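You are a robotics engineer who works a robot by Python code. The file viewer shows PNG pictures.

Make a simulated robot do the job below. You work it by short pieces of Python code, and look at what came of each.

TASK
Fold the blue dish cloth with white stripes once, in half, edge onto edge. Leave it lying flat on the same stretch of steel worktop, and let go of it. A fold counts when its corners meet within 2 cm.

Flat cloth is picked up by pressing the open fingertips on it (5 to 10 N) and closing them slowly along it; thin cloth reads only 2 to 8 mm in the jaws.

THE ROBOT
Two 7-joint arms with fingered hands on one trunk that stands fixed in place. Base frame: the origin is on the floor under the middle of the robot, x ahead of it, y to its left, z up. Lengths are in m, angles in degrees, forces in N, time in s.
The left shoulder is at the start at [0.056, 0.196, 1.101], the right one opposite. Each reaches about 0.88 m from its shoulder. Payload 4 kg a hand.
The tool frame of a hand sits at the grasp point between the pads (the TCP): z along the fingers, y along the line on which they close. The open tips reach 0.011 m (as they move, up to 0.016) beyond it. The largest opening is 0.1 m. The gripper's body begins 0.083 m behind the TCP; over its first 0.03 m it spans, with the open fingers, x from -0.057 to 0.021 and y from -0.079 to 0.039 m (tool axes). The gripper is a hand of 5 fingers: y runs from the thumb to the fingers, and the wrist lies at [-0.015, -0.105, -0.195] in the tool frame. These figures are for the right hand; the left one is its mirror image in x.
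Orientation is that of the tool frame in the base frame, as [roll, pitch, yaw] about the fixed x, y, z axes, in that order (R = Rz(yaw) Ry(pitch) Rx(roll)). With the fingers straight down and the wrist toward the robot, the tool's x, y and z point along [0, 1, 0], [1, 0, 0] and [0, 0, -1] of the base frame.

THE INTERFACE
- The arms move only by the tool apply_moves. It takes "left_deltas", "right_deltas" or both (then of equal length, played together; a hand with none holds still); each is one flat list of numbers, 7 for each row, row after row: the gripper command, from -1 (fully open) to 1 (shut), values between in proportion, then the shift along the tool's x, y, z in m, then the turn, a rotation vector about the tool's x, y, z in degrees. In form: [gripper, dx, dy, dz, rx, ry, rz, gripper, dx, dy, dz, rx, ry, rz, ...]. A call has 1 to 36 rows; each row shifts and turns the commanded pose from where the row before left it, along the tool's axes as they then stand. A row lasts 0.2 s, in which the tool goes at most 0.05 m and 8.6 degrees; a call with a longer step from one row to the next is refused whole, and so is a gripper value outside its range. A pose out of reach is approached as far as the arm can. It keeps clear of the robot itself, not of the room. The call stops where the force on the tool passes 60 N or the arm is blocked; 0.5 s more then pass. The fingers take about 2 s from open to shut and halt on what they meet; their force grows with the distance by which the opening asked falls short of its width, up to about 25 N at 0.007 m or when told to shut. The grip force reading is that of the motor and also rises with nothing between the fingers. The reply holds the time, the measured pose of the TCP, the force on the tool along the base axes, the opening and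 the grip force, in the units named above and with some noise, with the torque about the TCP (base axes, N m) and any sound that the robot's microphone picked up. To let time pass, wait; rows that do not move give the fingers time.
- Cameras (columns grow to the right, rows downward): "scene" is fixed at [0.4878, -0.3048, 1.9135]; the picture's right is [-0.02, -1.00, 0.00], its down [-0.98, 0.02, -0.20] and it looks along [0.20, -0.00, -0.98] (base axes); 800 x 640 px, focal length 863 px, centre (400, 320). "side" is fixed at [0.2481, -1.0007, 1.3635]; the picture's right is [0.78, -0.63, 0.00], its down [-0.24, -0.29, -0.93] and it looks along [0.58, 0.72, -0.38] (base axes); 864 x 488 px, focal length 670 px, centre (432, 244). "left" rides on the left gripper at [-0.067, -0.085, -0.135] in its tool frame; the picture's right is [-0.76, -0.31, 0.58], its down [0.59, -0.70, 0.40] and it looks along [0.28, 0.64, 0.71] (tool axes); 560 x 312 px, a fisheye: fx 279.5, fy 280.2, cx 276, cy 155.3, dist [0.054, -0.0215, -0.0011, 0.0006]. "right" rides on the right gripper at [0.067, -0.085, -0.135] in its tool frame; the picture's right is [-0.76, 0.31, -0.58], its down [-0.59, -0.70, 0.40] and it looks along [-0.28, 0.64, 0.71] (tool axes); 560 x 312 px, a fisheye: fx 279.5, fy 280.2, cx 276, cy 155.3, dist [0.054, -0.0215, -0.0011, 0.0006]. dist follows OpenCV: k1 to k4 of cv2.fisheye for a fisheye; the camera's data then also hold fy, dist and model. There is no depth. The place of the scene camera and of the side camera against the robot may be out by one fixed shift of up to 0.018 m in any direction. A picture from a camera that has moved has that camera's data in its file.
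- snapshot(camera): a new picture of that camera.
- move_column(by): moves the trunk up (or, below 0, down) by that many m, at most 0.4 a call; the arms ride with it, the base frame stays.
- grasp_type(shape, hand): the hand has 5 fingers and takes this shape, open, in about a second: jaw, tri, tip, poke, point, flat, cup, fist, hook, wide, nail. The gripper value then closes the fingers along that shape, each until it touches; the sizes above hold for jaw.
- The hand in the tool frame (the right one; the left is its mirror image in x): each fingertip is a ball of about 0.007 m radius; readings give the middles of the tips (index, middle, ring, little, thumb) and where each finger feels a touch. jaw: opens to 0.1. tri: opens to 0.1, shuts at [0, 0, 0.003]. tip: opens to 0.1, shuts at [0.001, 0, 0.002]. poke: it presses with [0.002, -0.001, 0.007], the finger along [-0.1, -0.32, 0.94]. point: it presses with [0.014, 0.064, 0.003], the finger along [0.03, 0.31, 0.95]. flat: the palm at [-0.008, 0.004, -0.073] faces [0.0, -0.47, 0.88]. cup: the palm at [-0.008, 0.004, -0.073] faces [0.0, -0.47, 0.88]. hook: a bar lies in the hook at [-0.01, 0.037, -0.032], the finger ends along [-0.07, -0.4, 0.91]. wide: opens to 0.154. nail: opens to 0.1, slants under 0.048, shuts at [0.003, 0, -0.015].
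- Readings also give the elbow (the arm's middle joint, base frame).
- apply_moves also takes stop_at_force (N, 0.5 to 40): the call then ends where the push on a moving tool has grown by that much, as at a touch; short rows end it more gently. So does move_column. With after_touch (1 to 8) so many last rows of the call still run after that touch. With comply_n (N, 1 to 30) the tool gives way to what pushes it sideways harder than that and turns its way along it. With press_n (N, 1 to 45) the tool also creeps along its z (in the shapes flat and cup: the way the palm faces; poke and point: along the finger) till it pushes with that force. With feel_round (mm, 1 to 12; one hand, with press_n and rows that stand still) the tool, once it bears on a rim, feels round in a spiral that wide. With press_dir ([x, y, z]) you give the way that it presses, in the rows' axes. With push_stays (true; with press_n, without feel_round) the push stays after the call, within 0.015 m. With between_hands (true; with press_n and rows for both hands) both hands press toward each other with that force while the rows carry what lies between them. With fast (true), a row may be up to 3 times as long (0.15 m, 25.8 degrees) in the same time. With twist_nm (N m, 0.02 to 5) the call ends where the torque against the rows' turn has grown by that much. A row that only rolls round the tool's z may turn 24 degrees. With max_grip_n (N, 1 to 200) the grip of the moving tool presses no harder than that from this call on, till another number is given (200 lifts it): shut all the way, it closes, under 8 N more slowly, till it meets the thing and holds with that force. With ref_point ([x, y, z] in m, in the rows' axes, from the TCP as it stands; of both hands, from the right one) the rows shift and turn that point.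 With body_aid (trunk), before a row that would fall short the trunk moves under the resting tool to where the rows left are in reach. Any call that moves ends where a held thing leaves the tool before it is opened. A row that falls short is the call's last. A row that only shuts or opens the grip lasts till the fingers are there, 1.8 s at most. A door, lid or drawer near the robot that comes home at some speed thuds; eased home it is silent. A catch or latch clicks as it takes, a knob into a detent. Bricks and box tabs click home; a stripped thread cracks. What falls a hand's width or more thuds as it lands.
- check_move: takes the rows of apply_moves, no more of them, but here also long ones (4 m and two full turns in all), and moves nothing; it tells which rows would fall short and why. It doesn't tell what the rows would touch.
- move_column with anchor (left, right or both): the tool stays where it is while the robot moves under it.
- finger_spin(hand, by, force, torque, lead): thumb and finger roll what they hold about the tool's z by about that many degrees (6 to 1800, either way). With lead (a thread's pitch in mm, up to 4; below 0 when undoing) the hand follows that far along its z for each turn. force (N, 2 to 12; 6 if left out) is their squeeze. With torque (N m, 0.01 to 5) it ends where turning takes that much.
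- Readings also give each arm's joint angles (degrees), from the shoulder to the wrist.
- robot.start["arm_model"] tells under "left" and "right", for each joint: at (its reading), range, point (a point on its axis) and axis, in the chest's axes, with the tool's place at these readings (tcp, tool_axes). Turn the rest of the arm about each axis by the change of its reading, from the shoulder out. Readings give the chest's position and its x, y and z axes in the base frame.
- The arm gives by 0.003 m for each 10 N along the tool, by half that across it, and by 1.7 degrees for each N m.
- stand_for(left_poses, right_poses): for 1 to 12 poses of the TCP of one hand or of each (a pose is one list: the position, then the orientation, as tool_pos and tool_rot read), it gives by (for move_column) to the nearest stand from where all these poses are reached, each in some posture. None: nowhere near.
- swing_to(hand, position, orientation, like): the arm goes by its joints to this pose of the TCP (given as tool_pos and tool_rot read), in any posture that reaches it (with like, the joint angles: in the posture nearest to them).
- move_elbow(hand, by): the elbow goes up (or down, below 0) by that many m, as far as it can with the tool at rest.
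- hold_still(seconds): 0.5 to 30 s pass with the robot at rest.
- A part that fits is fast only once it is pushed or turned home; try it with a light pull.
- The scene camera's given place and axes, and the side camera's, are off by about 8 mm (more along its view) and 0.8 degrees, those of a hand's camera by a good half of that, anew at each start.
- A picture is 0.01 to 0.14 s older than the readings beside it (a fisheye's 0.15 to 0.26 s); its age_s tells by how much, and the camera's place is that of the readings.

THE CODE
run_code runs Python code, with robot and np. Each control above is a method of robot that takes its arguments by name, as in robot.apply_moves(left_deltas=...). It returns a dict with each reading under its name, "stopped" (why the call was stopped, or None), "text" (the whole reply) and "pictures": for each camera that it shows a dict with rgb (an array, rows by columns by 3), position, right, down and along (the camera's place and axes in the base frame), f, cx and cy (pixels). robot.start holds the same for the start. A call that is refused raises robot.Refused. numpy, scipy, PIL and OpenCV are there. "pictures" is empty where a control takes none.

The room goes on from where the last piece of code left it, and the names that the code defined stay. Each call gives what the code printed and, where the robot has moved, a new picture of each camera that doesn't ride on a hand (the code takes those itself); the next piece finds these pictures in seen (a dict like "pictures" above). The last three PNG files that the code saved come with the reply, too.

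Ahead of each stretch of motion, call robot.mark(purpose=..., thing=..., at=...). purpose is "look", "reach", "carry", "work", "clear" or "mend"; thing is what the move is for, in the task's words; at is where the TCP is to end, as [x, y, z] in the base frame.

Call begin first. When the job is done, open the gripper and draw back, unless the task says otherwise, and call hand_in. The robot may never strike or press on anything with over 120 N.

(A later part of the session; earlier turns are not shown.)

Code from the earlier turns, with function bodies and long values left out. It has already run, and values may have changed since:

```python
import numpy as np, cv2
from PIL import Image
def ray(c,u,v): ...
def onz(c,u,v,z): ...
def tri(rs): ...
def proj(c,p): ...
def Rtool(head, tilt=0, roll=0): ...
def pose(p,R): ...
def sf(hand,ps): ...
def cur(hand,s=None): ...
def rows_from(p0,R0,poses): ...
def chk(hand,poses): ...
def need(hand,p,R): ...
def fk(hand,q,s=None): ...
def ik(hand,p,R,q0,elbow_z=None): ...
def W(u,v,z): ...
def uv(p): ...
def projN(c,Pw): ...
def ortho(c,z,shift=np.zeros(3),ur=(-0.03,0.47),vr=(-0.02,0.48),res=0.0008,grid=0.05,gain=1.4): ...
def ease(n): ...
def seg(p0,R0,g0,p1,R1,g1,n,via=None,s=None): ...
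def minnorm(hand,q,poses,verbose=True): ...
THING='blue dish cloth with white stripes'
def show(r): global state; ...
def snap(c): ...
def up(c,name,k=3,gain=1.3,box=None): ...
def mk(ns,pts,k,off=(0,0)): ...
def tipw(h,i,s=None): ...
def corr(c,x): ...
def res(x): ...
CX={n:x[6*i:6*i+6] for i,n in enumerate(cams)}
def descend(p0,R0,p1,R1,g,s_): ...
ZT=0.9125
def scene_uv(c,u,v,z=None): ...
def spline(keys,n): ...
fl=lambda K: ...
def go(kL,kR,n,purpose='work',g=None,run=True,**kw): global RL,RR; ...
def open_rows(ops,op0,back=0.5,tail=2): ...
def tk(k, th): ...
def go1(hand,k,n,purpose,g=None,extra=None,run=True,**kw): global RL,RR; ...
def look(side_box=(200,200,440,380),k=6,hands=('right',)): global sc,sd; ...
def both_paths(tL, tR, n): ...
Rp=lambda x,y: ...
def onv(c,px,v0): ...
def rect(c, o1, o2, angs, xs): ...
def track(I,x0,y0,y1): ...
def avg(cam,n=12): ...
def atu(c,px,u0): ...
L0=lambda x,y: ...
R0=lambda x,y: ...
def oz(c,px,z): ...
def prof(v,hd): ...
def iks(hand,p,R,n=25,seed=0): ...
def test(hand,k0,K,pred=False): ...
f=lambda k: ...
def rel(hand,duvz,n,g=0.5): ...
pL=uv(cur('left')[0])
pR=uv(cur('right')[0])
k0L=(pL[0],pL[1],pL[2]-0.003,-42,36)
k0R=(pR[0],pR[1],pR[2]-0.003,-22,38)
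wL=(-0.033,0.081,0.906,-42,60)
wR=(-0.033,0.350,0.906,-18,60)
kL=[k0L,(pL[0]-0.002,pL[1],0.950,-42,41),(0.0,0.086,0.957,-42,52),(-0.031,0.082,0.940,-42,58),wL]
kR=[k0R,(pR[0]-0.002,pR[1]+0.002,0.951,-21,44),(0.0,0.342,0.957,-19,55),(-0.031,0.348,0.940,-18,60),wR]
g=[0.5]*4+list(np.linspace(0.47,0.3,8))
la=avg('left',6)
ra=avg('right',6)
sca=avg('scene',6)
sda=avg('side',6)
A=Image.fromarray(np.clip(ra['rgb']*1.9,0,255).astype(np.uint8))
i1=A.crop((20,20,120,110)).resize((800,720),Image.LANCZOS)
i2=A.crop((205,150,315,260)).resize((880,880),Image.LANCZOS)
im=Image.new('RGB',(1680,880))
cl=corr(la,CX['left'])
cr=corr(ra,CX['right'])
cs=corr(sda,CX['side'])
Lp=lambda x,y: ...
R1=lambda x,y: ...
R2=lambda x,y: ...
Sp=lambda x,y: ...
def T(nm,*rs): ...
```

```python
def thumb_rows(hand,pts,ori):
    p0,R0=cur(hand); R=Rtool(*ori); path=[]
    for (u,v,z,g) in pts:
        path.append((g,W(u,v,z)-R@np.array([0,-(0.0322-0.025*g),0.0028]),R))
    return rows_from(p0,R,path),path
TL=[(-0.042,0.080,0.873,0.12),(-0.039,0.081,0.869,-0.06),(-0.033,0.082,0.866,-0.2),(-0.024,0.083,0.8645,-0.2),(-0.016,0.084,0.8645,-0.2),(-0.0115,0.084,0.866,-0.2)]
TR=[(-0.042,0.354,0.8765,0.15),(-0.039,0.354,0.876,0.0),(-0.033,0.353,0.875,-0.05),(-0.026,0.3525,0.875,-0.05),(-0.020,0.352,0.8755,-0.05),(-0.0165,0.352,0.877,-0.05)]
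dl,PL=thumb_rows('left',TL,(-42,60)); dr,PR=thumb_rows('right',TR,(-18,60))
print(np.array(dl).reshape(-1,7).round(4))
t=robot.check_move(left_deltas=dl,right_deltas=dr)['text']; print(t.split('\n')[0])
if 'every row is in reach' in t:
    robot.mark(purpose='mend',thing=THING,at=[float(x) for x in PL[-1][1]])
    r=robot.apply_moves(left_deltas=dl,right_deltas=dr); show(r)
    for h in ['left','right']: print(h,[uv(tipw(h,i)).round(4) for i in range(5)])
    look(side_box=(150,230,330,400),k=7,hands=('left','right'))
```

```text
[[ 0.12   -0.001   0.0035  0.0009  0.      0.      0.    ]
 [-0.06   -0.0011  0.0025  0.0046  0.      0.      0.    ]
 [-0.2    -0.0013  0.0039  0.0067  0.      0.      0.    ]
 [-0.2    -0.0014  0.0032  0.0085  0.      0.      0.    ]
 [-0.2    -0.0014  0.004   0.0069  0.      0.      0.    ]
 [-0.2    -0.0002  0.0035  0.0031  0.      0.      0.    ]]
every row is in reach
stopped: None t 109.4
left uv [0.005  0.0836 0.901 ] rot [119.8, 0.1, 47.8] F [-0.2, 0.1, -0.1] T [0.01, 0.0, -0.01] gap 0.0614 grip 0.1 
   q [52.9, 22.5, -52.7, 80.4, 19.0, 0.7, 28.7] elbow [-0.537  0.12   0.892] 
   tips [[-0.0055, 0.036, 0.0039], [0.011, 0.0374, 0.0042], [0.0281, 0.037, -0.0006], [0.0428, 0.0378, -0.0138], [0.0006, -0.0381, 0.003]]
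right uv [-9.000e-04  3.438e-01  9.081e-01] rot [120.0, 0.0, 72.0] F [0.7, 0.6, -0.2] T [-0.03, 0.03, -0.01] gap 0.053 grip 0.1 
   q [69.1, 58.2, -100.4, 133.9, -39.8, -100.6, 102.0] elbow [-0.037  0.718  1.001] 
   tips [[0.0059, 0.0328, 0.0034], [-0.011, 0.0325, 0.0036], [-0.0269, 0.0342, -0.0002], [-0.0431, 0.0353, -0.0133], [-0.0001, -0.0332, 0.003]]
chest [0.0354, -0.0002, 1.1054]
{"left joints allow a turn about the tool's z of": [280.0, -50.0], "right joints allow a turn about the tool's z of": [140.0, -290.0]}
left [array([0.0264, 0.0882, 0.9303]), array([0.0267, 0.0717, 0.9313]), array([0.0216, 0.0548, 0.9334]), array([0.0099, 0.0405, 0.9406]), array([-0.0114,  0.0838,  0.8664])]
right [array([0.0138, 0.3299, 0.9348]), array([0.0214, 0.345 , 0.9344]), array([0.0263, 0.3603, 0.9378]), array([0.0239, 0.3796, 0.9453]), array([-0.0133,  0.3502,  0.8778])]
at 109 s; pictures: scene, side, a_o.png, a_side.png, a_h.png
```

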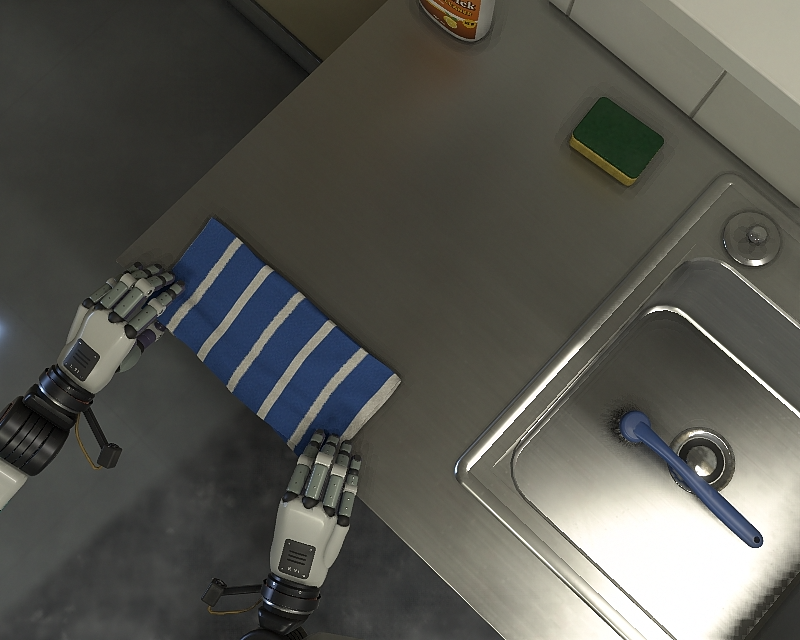

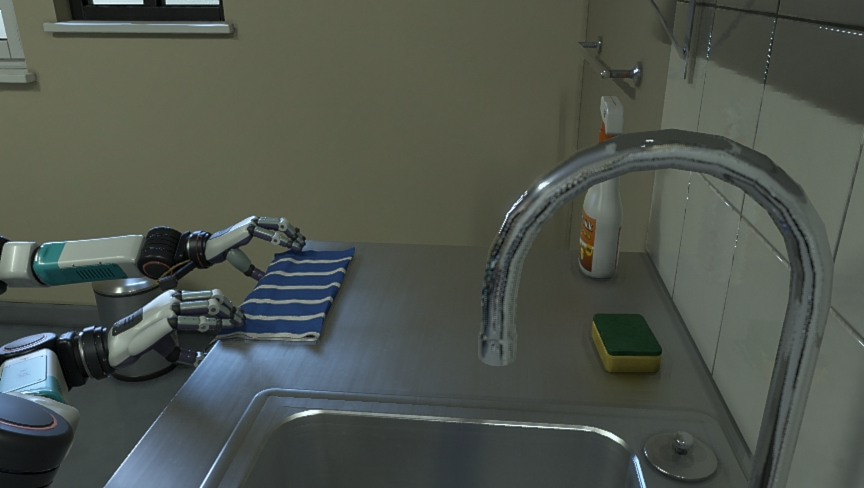

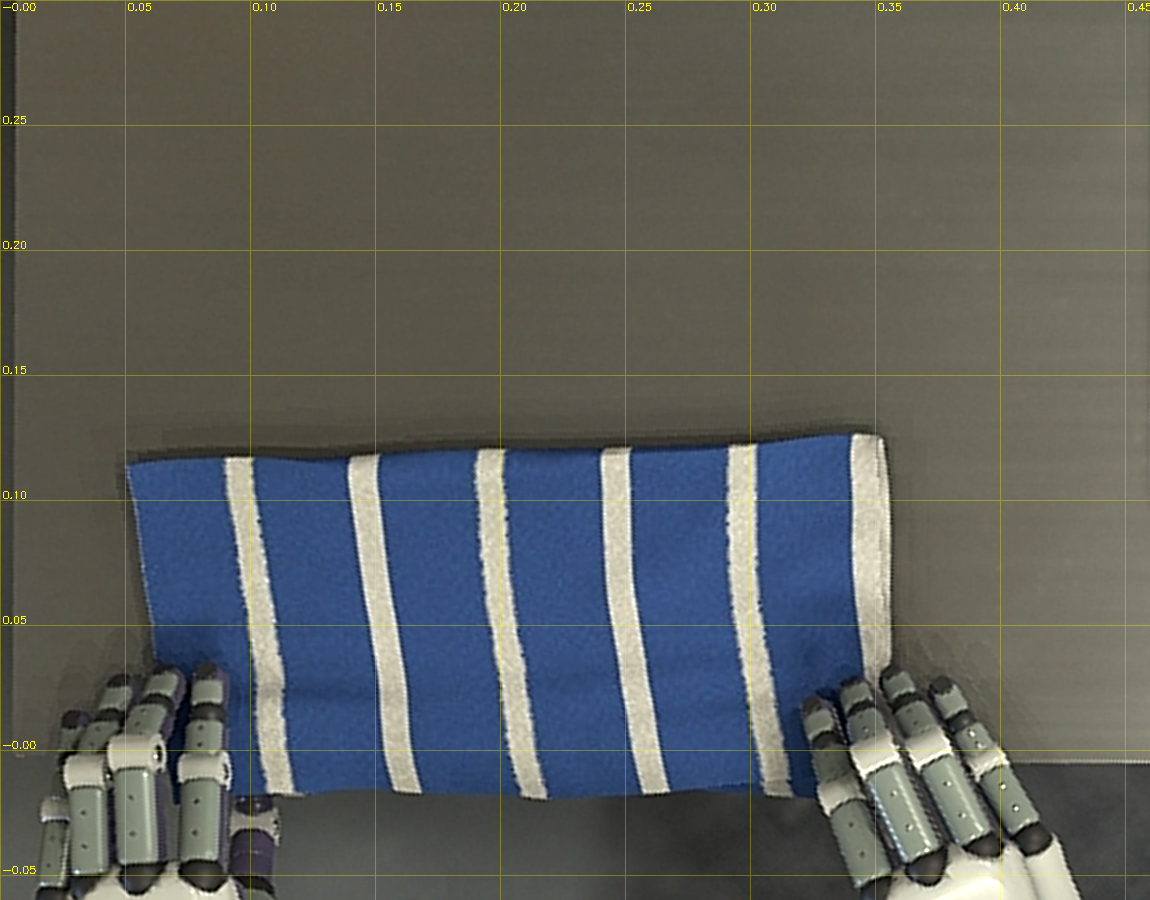

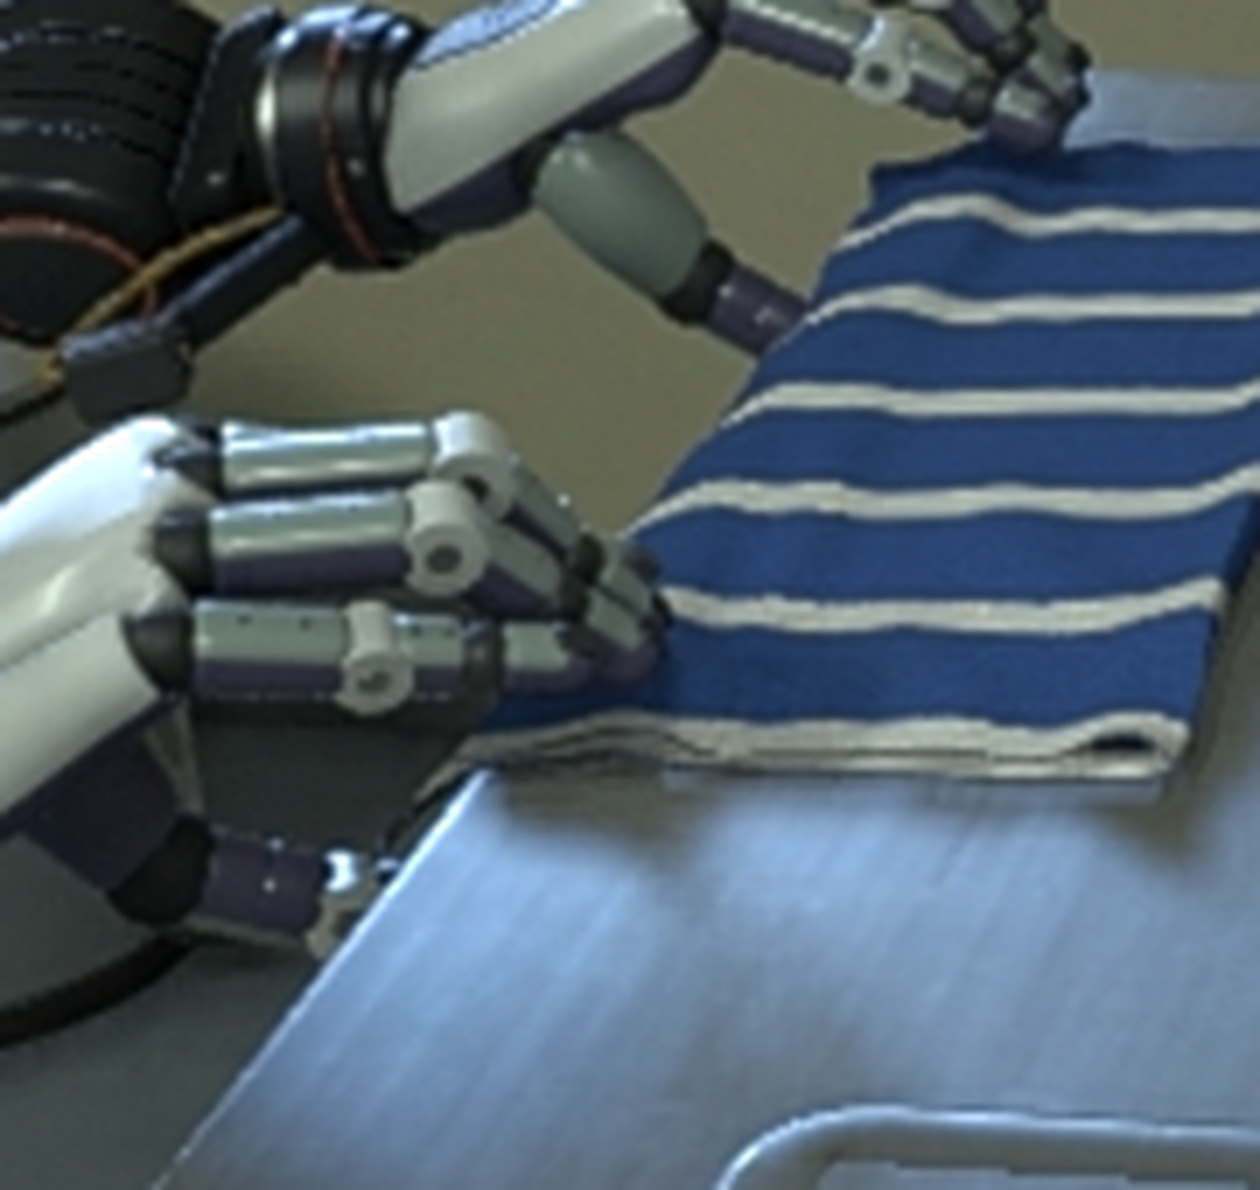

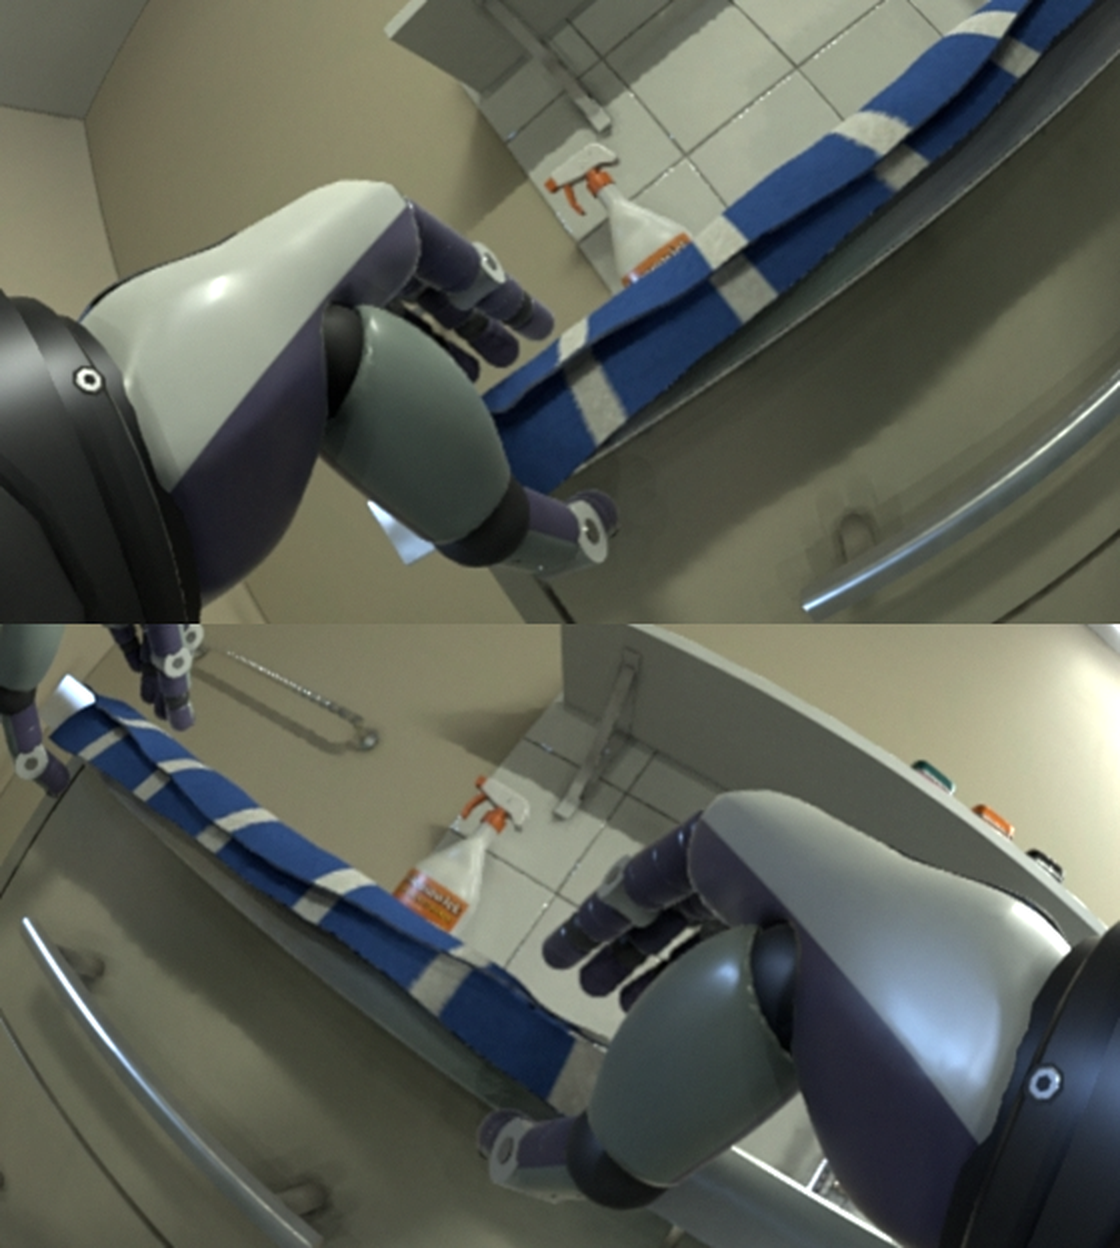

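```python
TL=[(-0.0125,0.084,0.872,-0.15),(-0.0155,0.084,0.879,0.0),(-0.020,0.084,0.886,0.17),(-0.025,0.084,0.893,0.35),(-0.028,0.084,0.899,0.52),(-0.0295,0.084,0.902,0.66)]
TR=[(-0.0160,0.351,0.882,0.05),(-0.0170,0.351,0.888,0.15),(-0.0185,0.351,0.895,0.28),(-0.0205,0.351,0.901,0.42),(-0.0225,0.351,0.906,0.55),(-0.0235,0.351,0.908,0.66)]
dl,PL=thumb_rows('left',TL,(-42,60)); dr,PR=thumb_rows('right',TR,(-18,60))
t=robot.check_move(left_deltas=dl,right_deltas=dr)['text']; print(t.split('\n')[0])
if 'every row is in reach' in t:
    robot.mark(purpose='mend',thing=THING,at=[float(x) for x in PL[-1][1]])
    r=robot.apply_moves(left_deltas=dl,right_deltas=dr); show(r)
    for h in ['left','right']: print(h,[uv(tipw(h,i)).round(4) for i in range(5)])
    look(side_box=(150,220,330,390),k=7,hands=('left','right'))
```

```text
every row is in reach
stopped: None t 111.0
left uv [-0.0254  0.083   0.9165] rot [119.8, 0.1, 48.0] F [-0.7, 0.2, -0.1] T [-0.02, 0.03, -0.01] gap 0.0191 grip 2.8 
   q [51.0, 27.2, -51.0, 88.3, 19.8, -2.6, 29.4] elbow [-0.564  0.107  0.888] 
   tips [[-0.0059, 0.0138, 0.0046], [0.0112, 0.0182, 0.0042], [0.0265, 0.0147, 0.0], [0.0435, 0.0187, -0.0104], [-0.0005, -0.0168, 0.0023]]
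right uv [-0.0193  0.3498  0.9216] rot [120.0, 0.0, 72.0] F [0.2, -1.0, 0.2] T [-0.01, 0.02, 0.03] gap 0.0195 grip 2.5 
   q [68.9, 58.0, -99.7, 138.0, -40.0, -103.6, 98.9] elbow [-0.036  0.717  1.002] 
   tips [[0.0061, 0.014, 0.0032], [-0.0104, 0.017, 0.0039], [-0.027, 0.0152, 0.0003], [-0.0429, 0.0171, -0.011], [0.0003, -0.0171, 0.0023]]
chest [0.0355, -0.0003, 1.1054]
{"left joints allow a turn about the tool's z of": [280.0, -50.0], "right joints allow a turn about the tool's z of": [130.0, -290.0]}
left [array([-0.0143,  0.0883,  0.9262]), array([-0.0132,  0.0712,  0.9302]), array([-0.0193,  0.0561,  0.9292]), array([-0.0271,  0.0394,  0.9378]), array([-0.0317,  0.0838,  0.9008])]
right [array([-0.0133,  0.34  ,  0.9321]), array([-0.004 ,  0.3538,  0.9344]), array([-2.000e-04,  3.704e-01,  9.346e-01]), array([-9.000e-04,  3.886e-01,  9.419e-01]), array([-0.0253,  0.3525,  0.9056])]
at 111 s; pictures: scene, side, a_o.png, a_side.png, a_h.png
```

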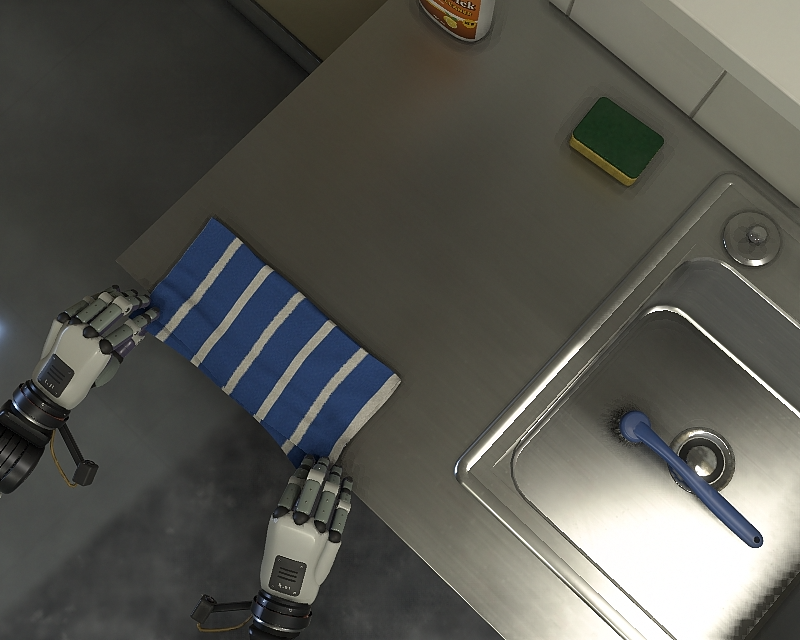

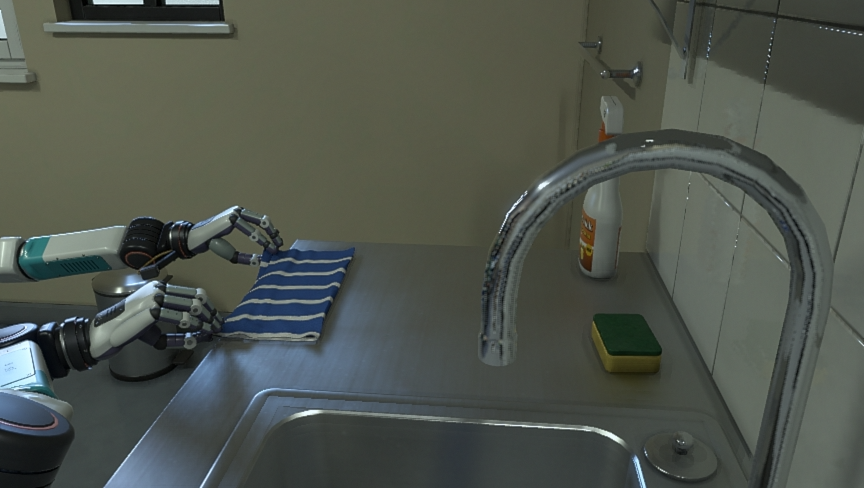

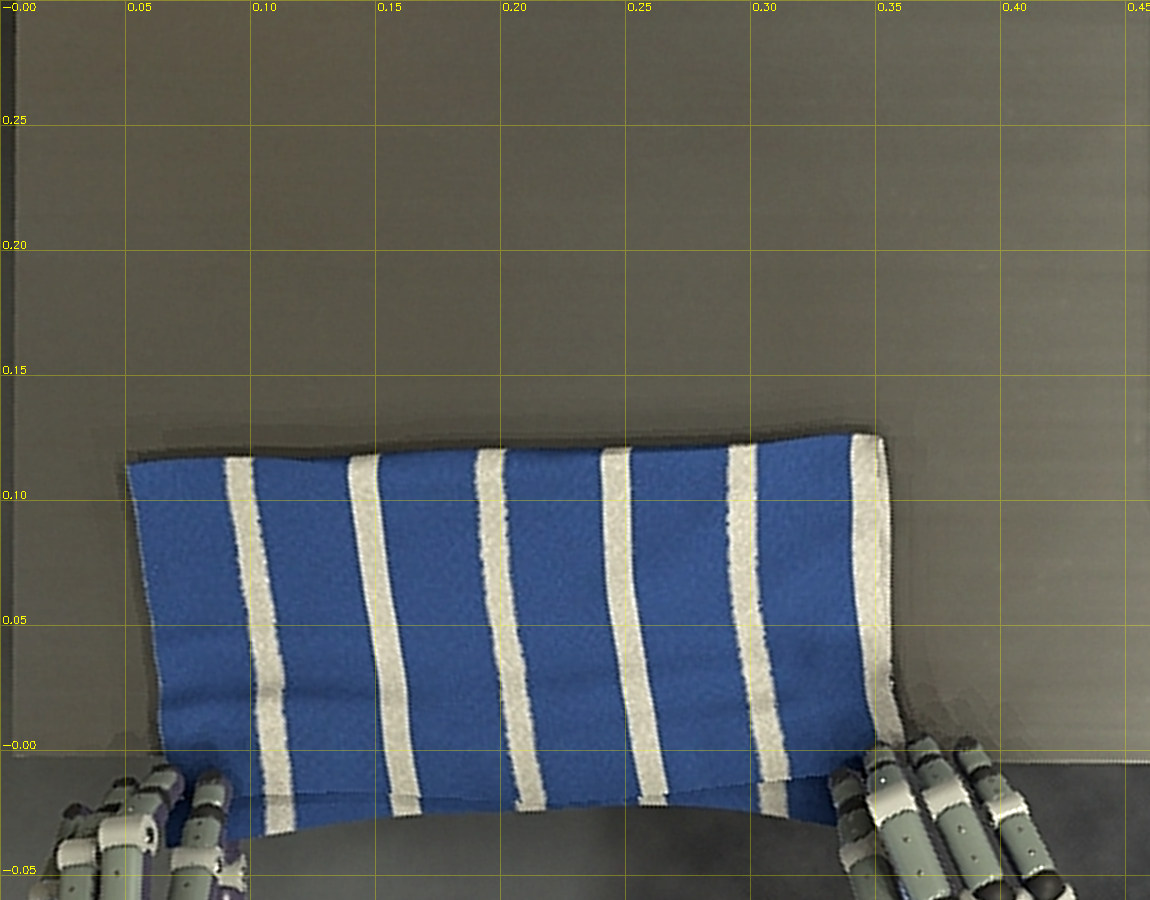

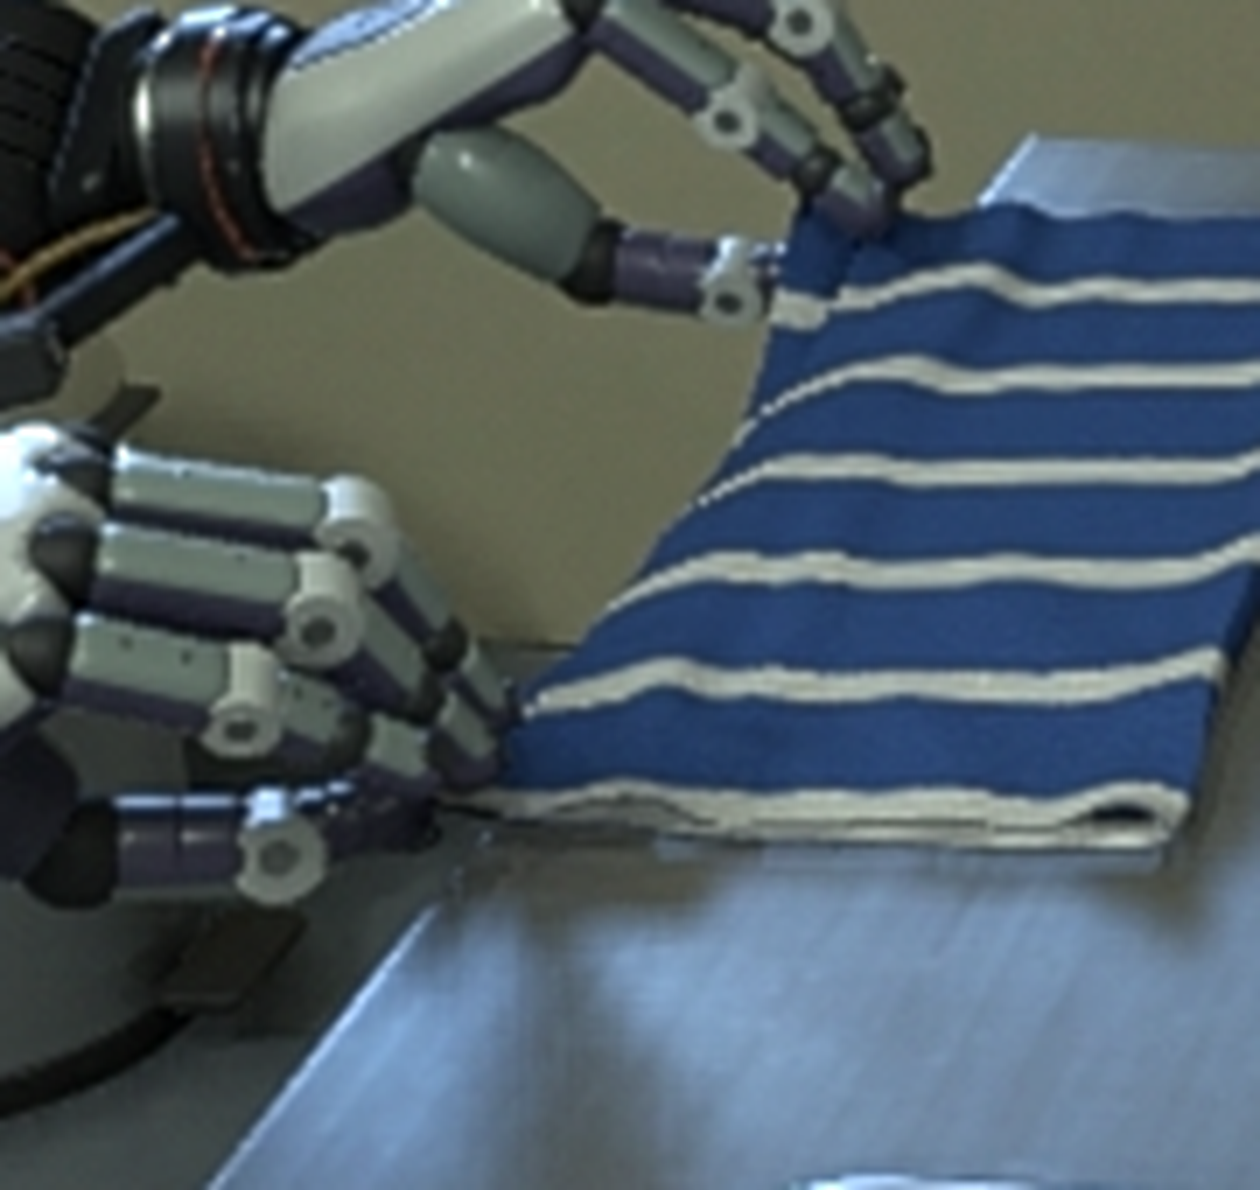

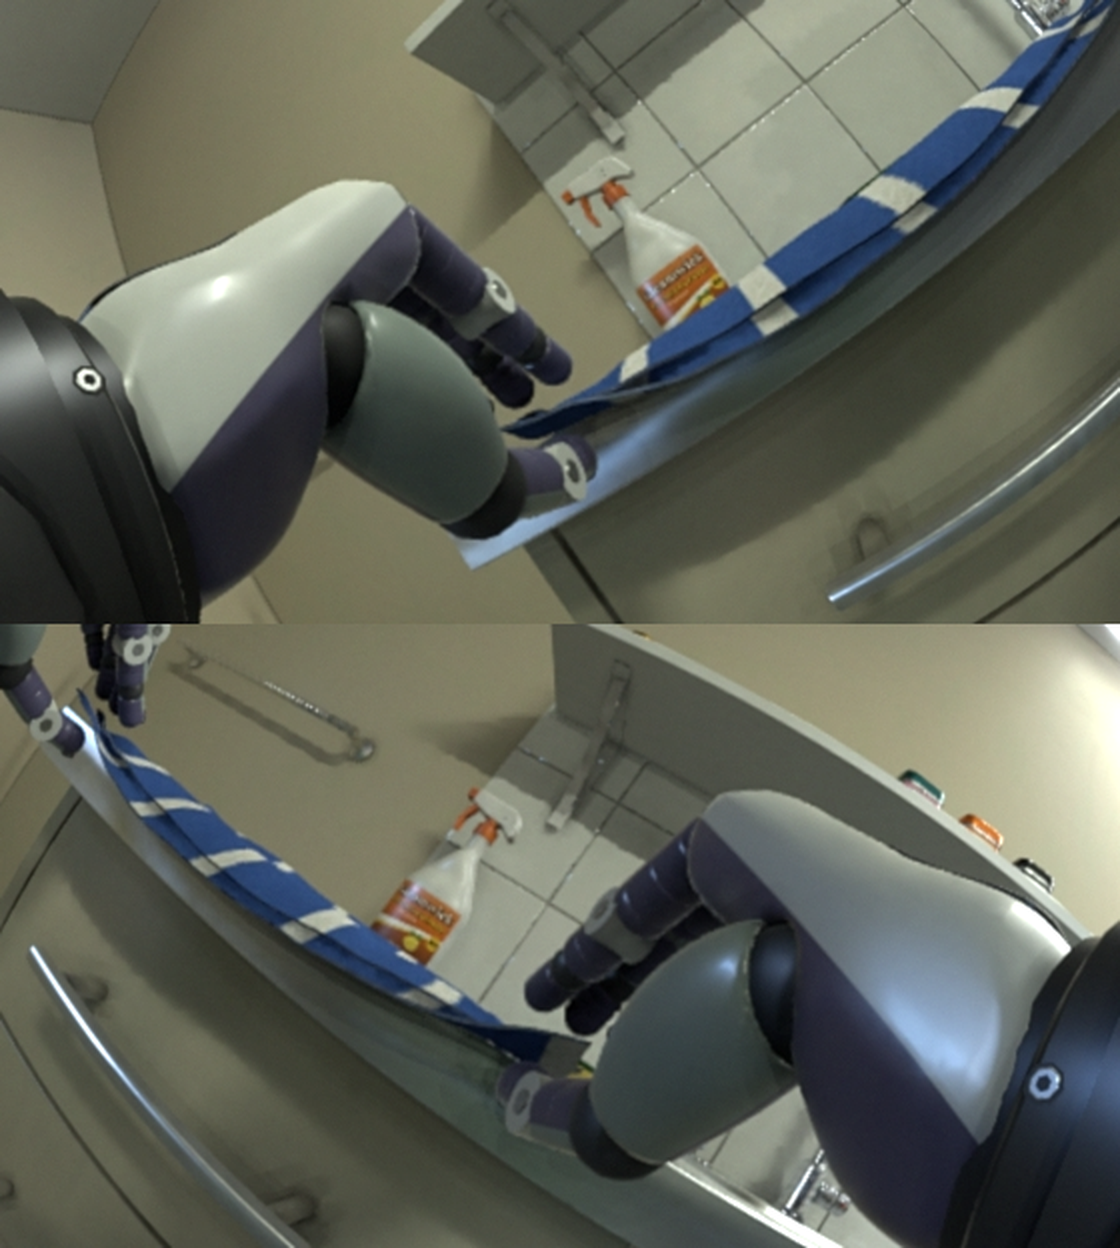

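```python
def rel2(hand,duvz,gs):
    p,R=cur(hand); d=R.T@(W(*duvz)-W(0,0,0)); n=len(gs); out=[]
    for g in gs: out+=[g,*(d/n),0,0,0]
    return [float(x) for x in out]
dl=rel2('left',(-0.003,0,-0.004),[0.8,0.93])+[1,0,0,0,0,0,0]*2
dr=rel2('right',(-0.003,0.001,-0.003),[0.8,0.93])+[1,0,0,0,0,0,0]*2
robot.mark(purpose='mend',thing=THING,at=[float(x) for x in W(-0.0284,0.083,0.9125)])
r=robot.apply_moves(left_deltas=dl,right_deltas=dr,max_grip_n=12); show(r)
for h in ['left','right']: print(h,[uv(tipw(h,i)).round(4) for i in range(5)])
look(side_box=(150,220,330,390),k=7,hands=('left','right'))
```

```text
stopped: None t 113.1
left uv [-0.0267  0.0839  0.9123] rot [119.8, 0.1, 48.0] F [0.1, -0.6, -1.6] T [0.02, 0.0, -0.02] gap 0.0 grip 0.0 
   q [50.3, 27.4, -50.8, 88.4, 19.6, -2.2, 29.2] elbow [-0.564  0.11   0.886] 
   tips [[-0.0053, 0.0075, 0.0023], [0.0117, 0.0016, 0.0042], [0.0281, -0.0002, 0.001], [0.0438, 0.002, -0.0136], [-0.0013, -0.0057, 0.0044]]
right uv [-0.0218  0.35    0.9188] rot [120.0, -0.1, 72.0] F [0.1, 0.8, 0.6] T [0.01, 0.02, -0.01] gap 0.0 grip 12.4 
   q [68.4, 57.6, -99.9, 137.9, -40.7, -104.0, 98.9] elbow [-0.036  0.719  0.998] 
   tips [[0.0061, 0.0132, 0.0025], [-0.0116, 0.0038, 0.005], [-0.027, 0.0019, 0.0008], [-0.043, 0.0046, -0.0126], [0.0011, -0.0028, 0.0027]]
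chest [0.0355, -0.0003, 1.1054]
{'left_mean force': [-0.26, -0.44, -0.01], 'right_mean force': [-0.11, 0.31, 0.19], "left joints allow a turn about the tool's z of": [280.0, -50.0], "right joints allow a turn about the tool's z of": [130.0, -290.0]}
left [array([-0.0207,  0.089 ,  0.9177]), array([-0.0228,  0.072 ,  0.9116]), array([-0.0272,  0.0558,  0.9116]), array([-0.0395,  0.0407,  0.9207]), array([-0.0256,  0.0852,  0.9052])]
right [array([-0.0167,  0.3406,  0.929 ]), array([-0.011 ,  0.3576,  0.9196]), array([-0.0082,  0.3734,  0.92  ]), array([-0.0102,  0.3923,  0.929 ]), array([-0.0214,  0.3486,  0.915 ])]
at 115 s; pictures: scene, side, a_o.png, a_side.png, a_h.png
```

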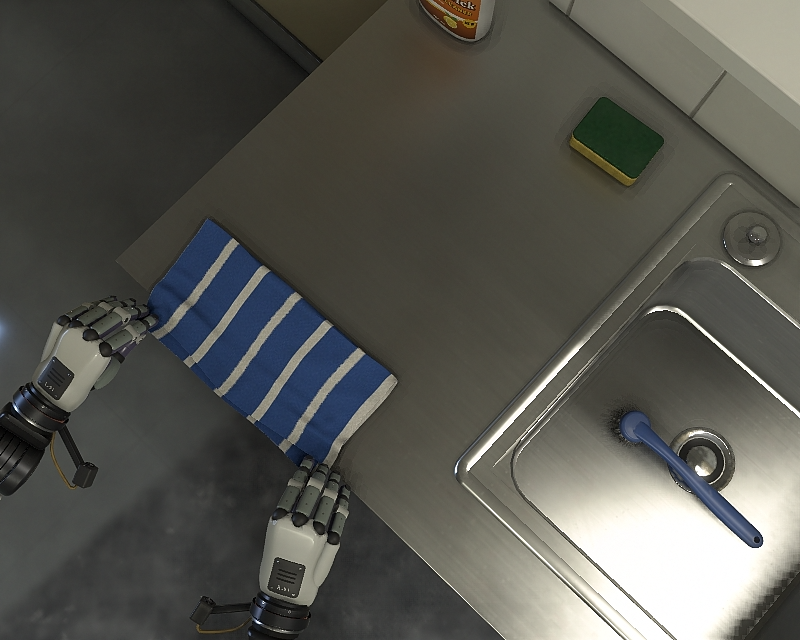

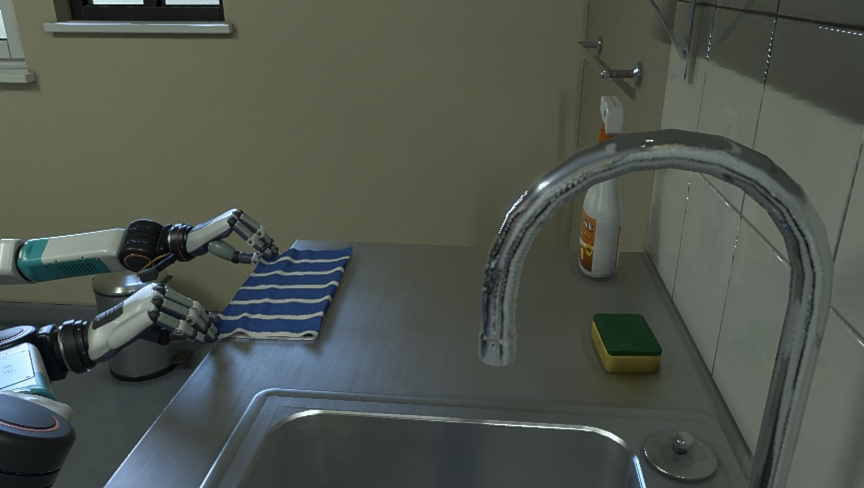

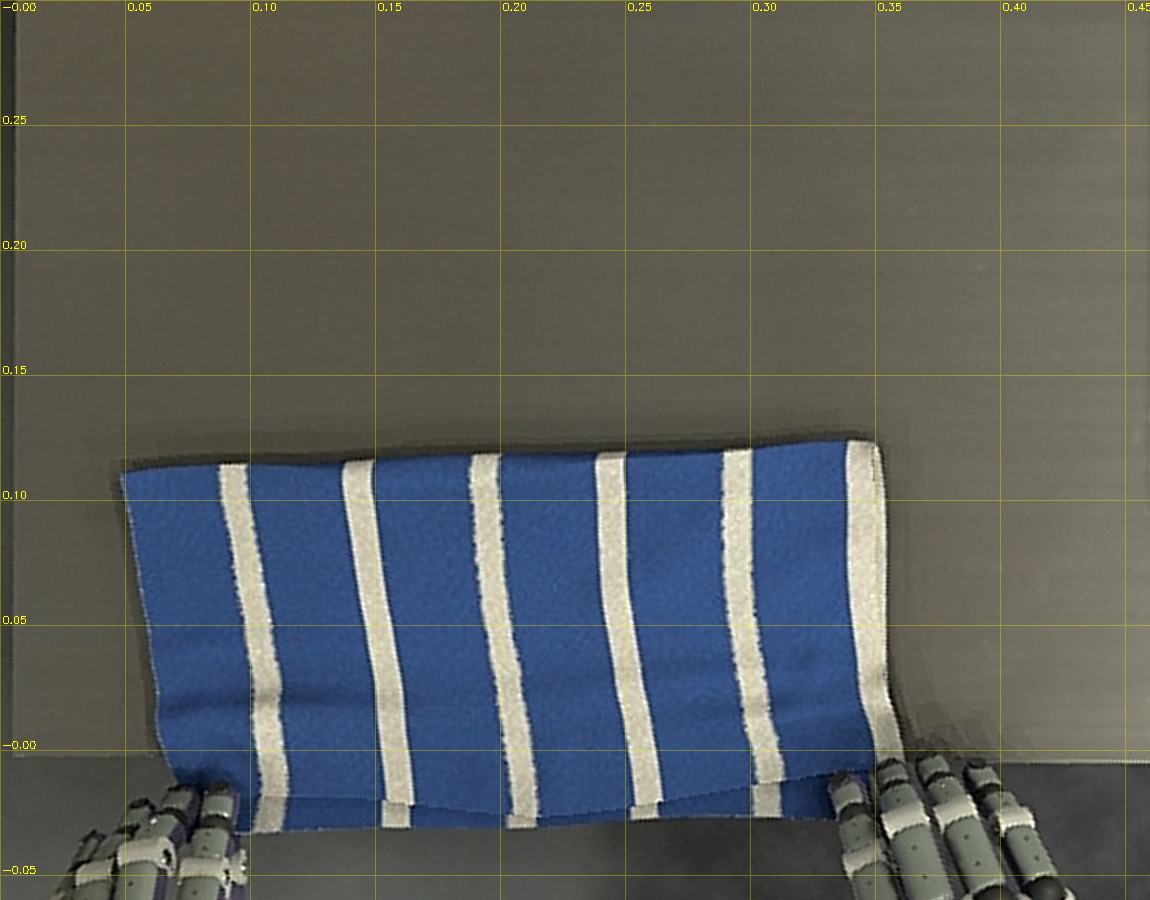

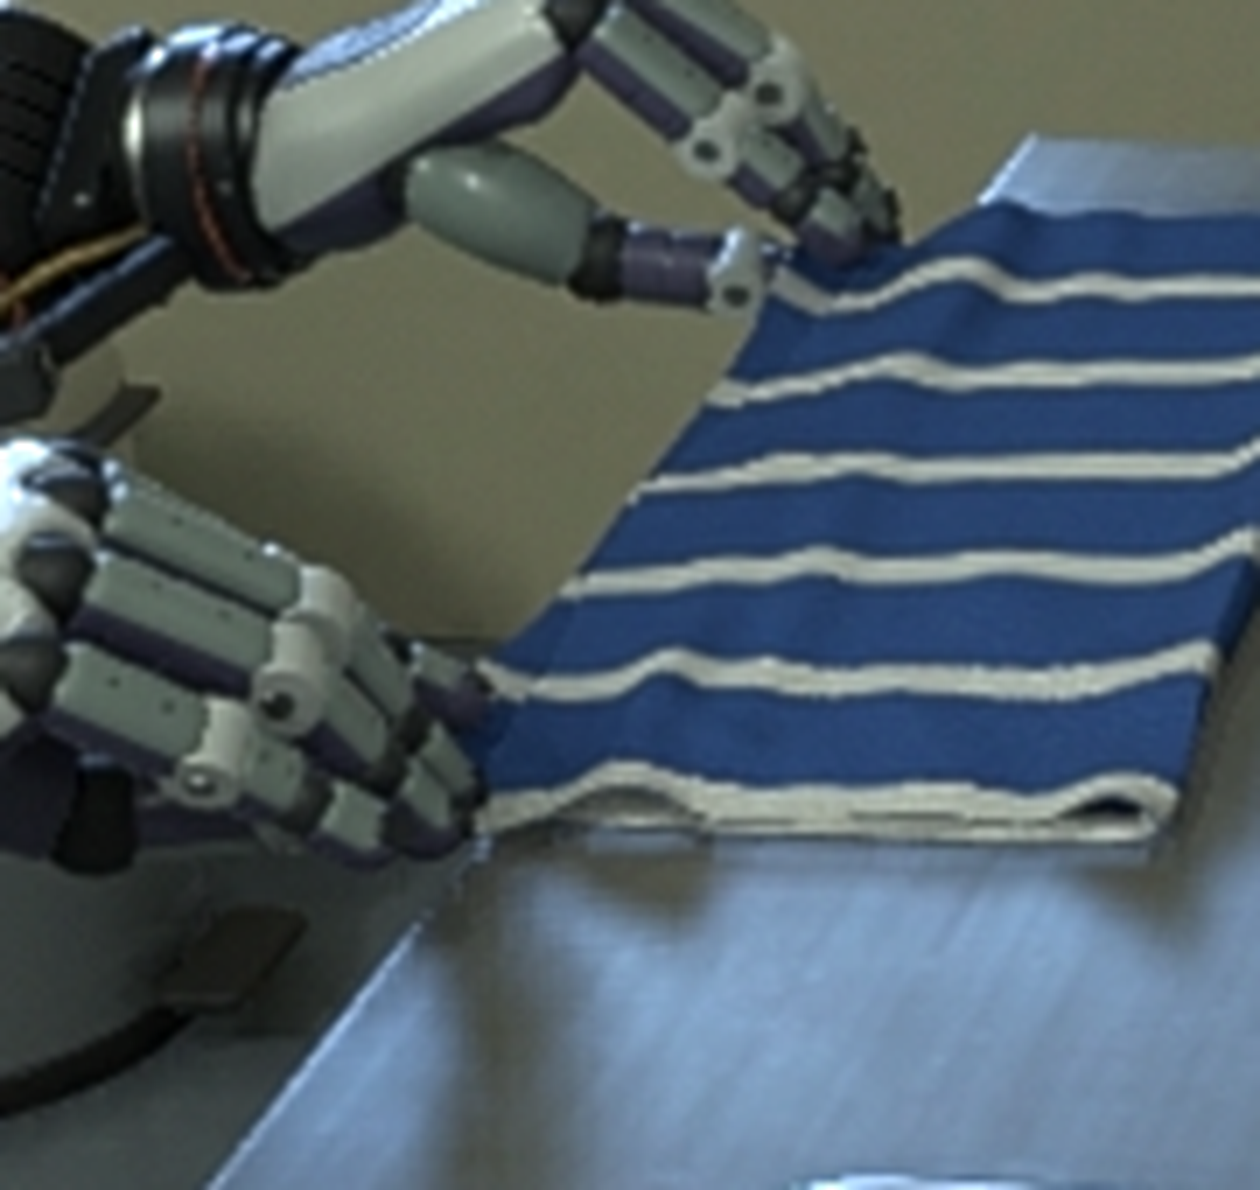

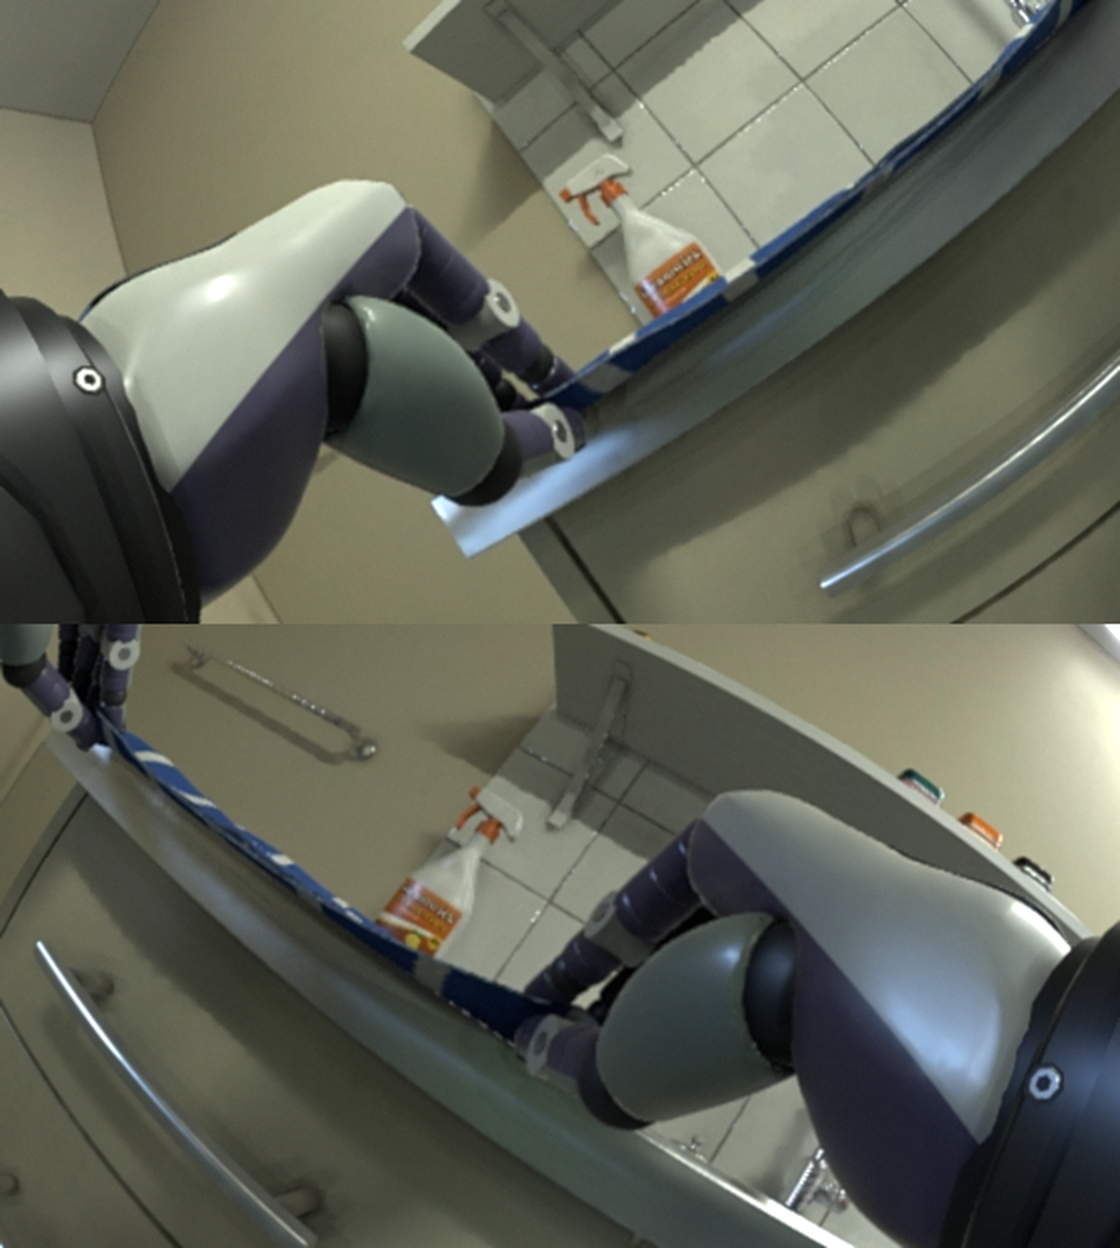

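```python
s=robot.snapshot(camera='left'); print(s['text'][:1500])
la=avg('left',4); ra=avg('right',4); sca=avg('scene',4)
A=Image.fromarray(np.clip(ra['rgb']*2.0,0,255).astype(np.uint8)); Bm=Image.fromarray(np.clip(la['rgb']*1.8,0,255).astype(np.uint8))
im=Image.new('RGB',(1600,1400)); im.paste(Bm.crop((235,155,335,240)).resize((800,680),Image.LANCZOS),(0,0))
im.paste(A.crop((15,15,100,87)).resize((800,680),Image.LANCZOS),(800,0)); im.paste(A.crop((215,160,315,245)).resize((800,680),Image.LANCZOS),(0,700))
im.paste(Image.fromarray(ortho(corr(sca,CX['scene']),ZT,ur=(-0.05,0.035),vr=(0.04,0.14),res=0.000125,grid=0.01,gain=1.8)),(800,700)); im.save('a_h.png')
```

```text
taken
at 120 s; pictures: a_h.png
```

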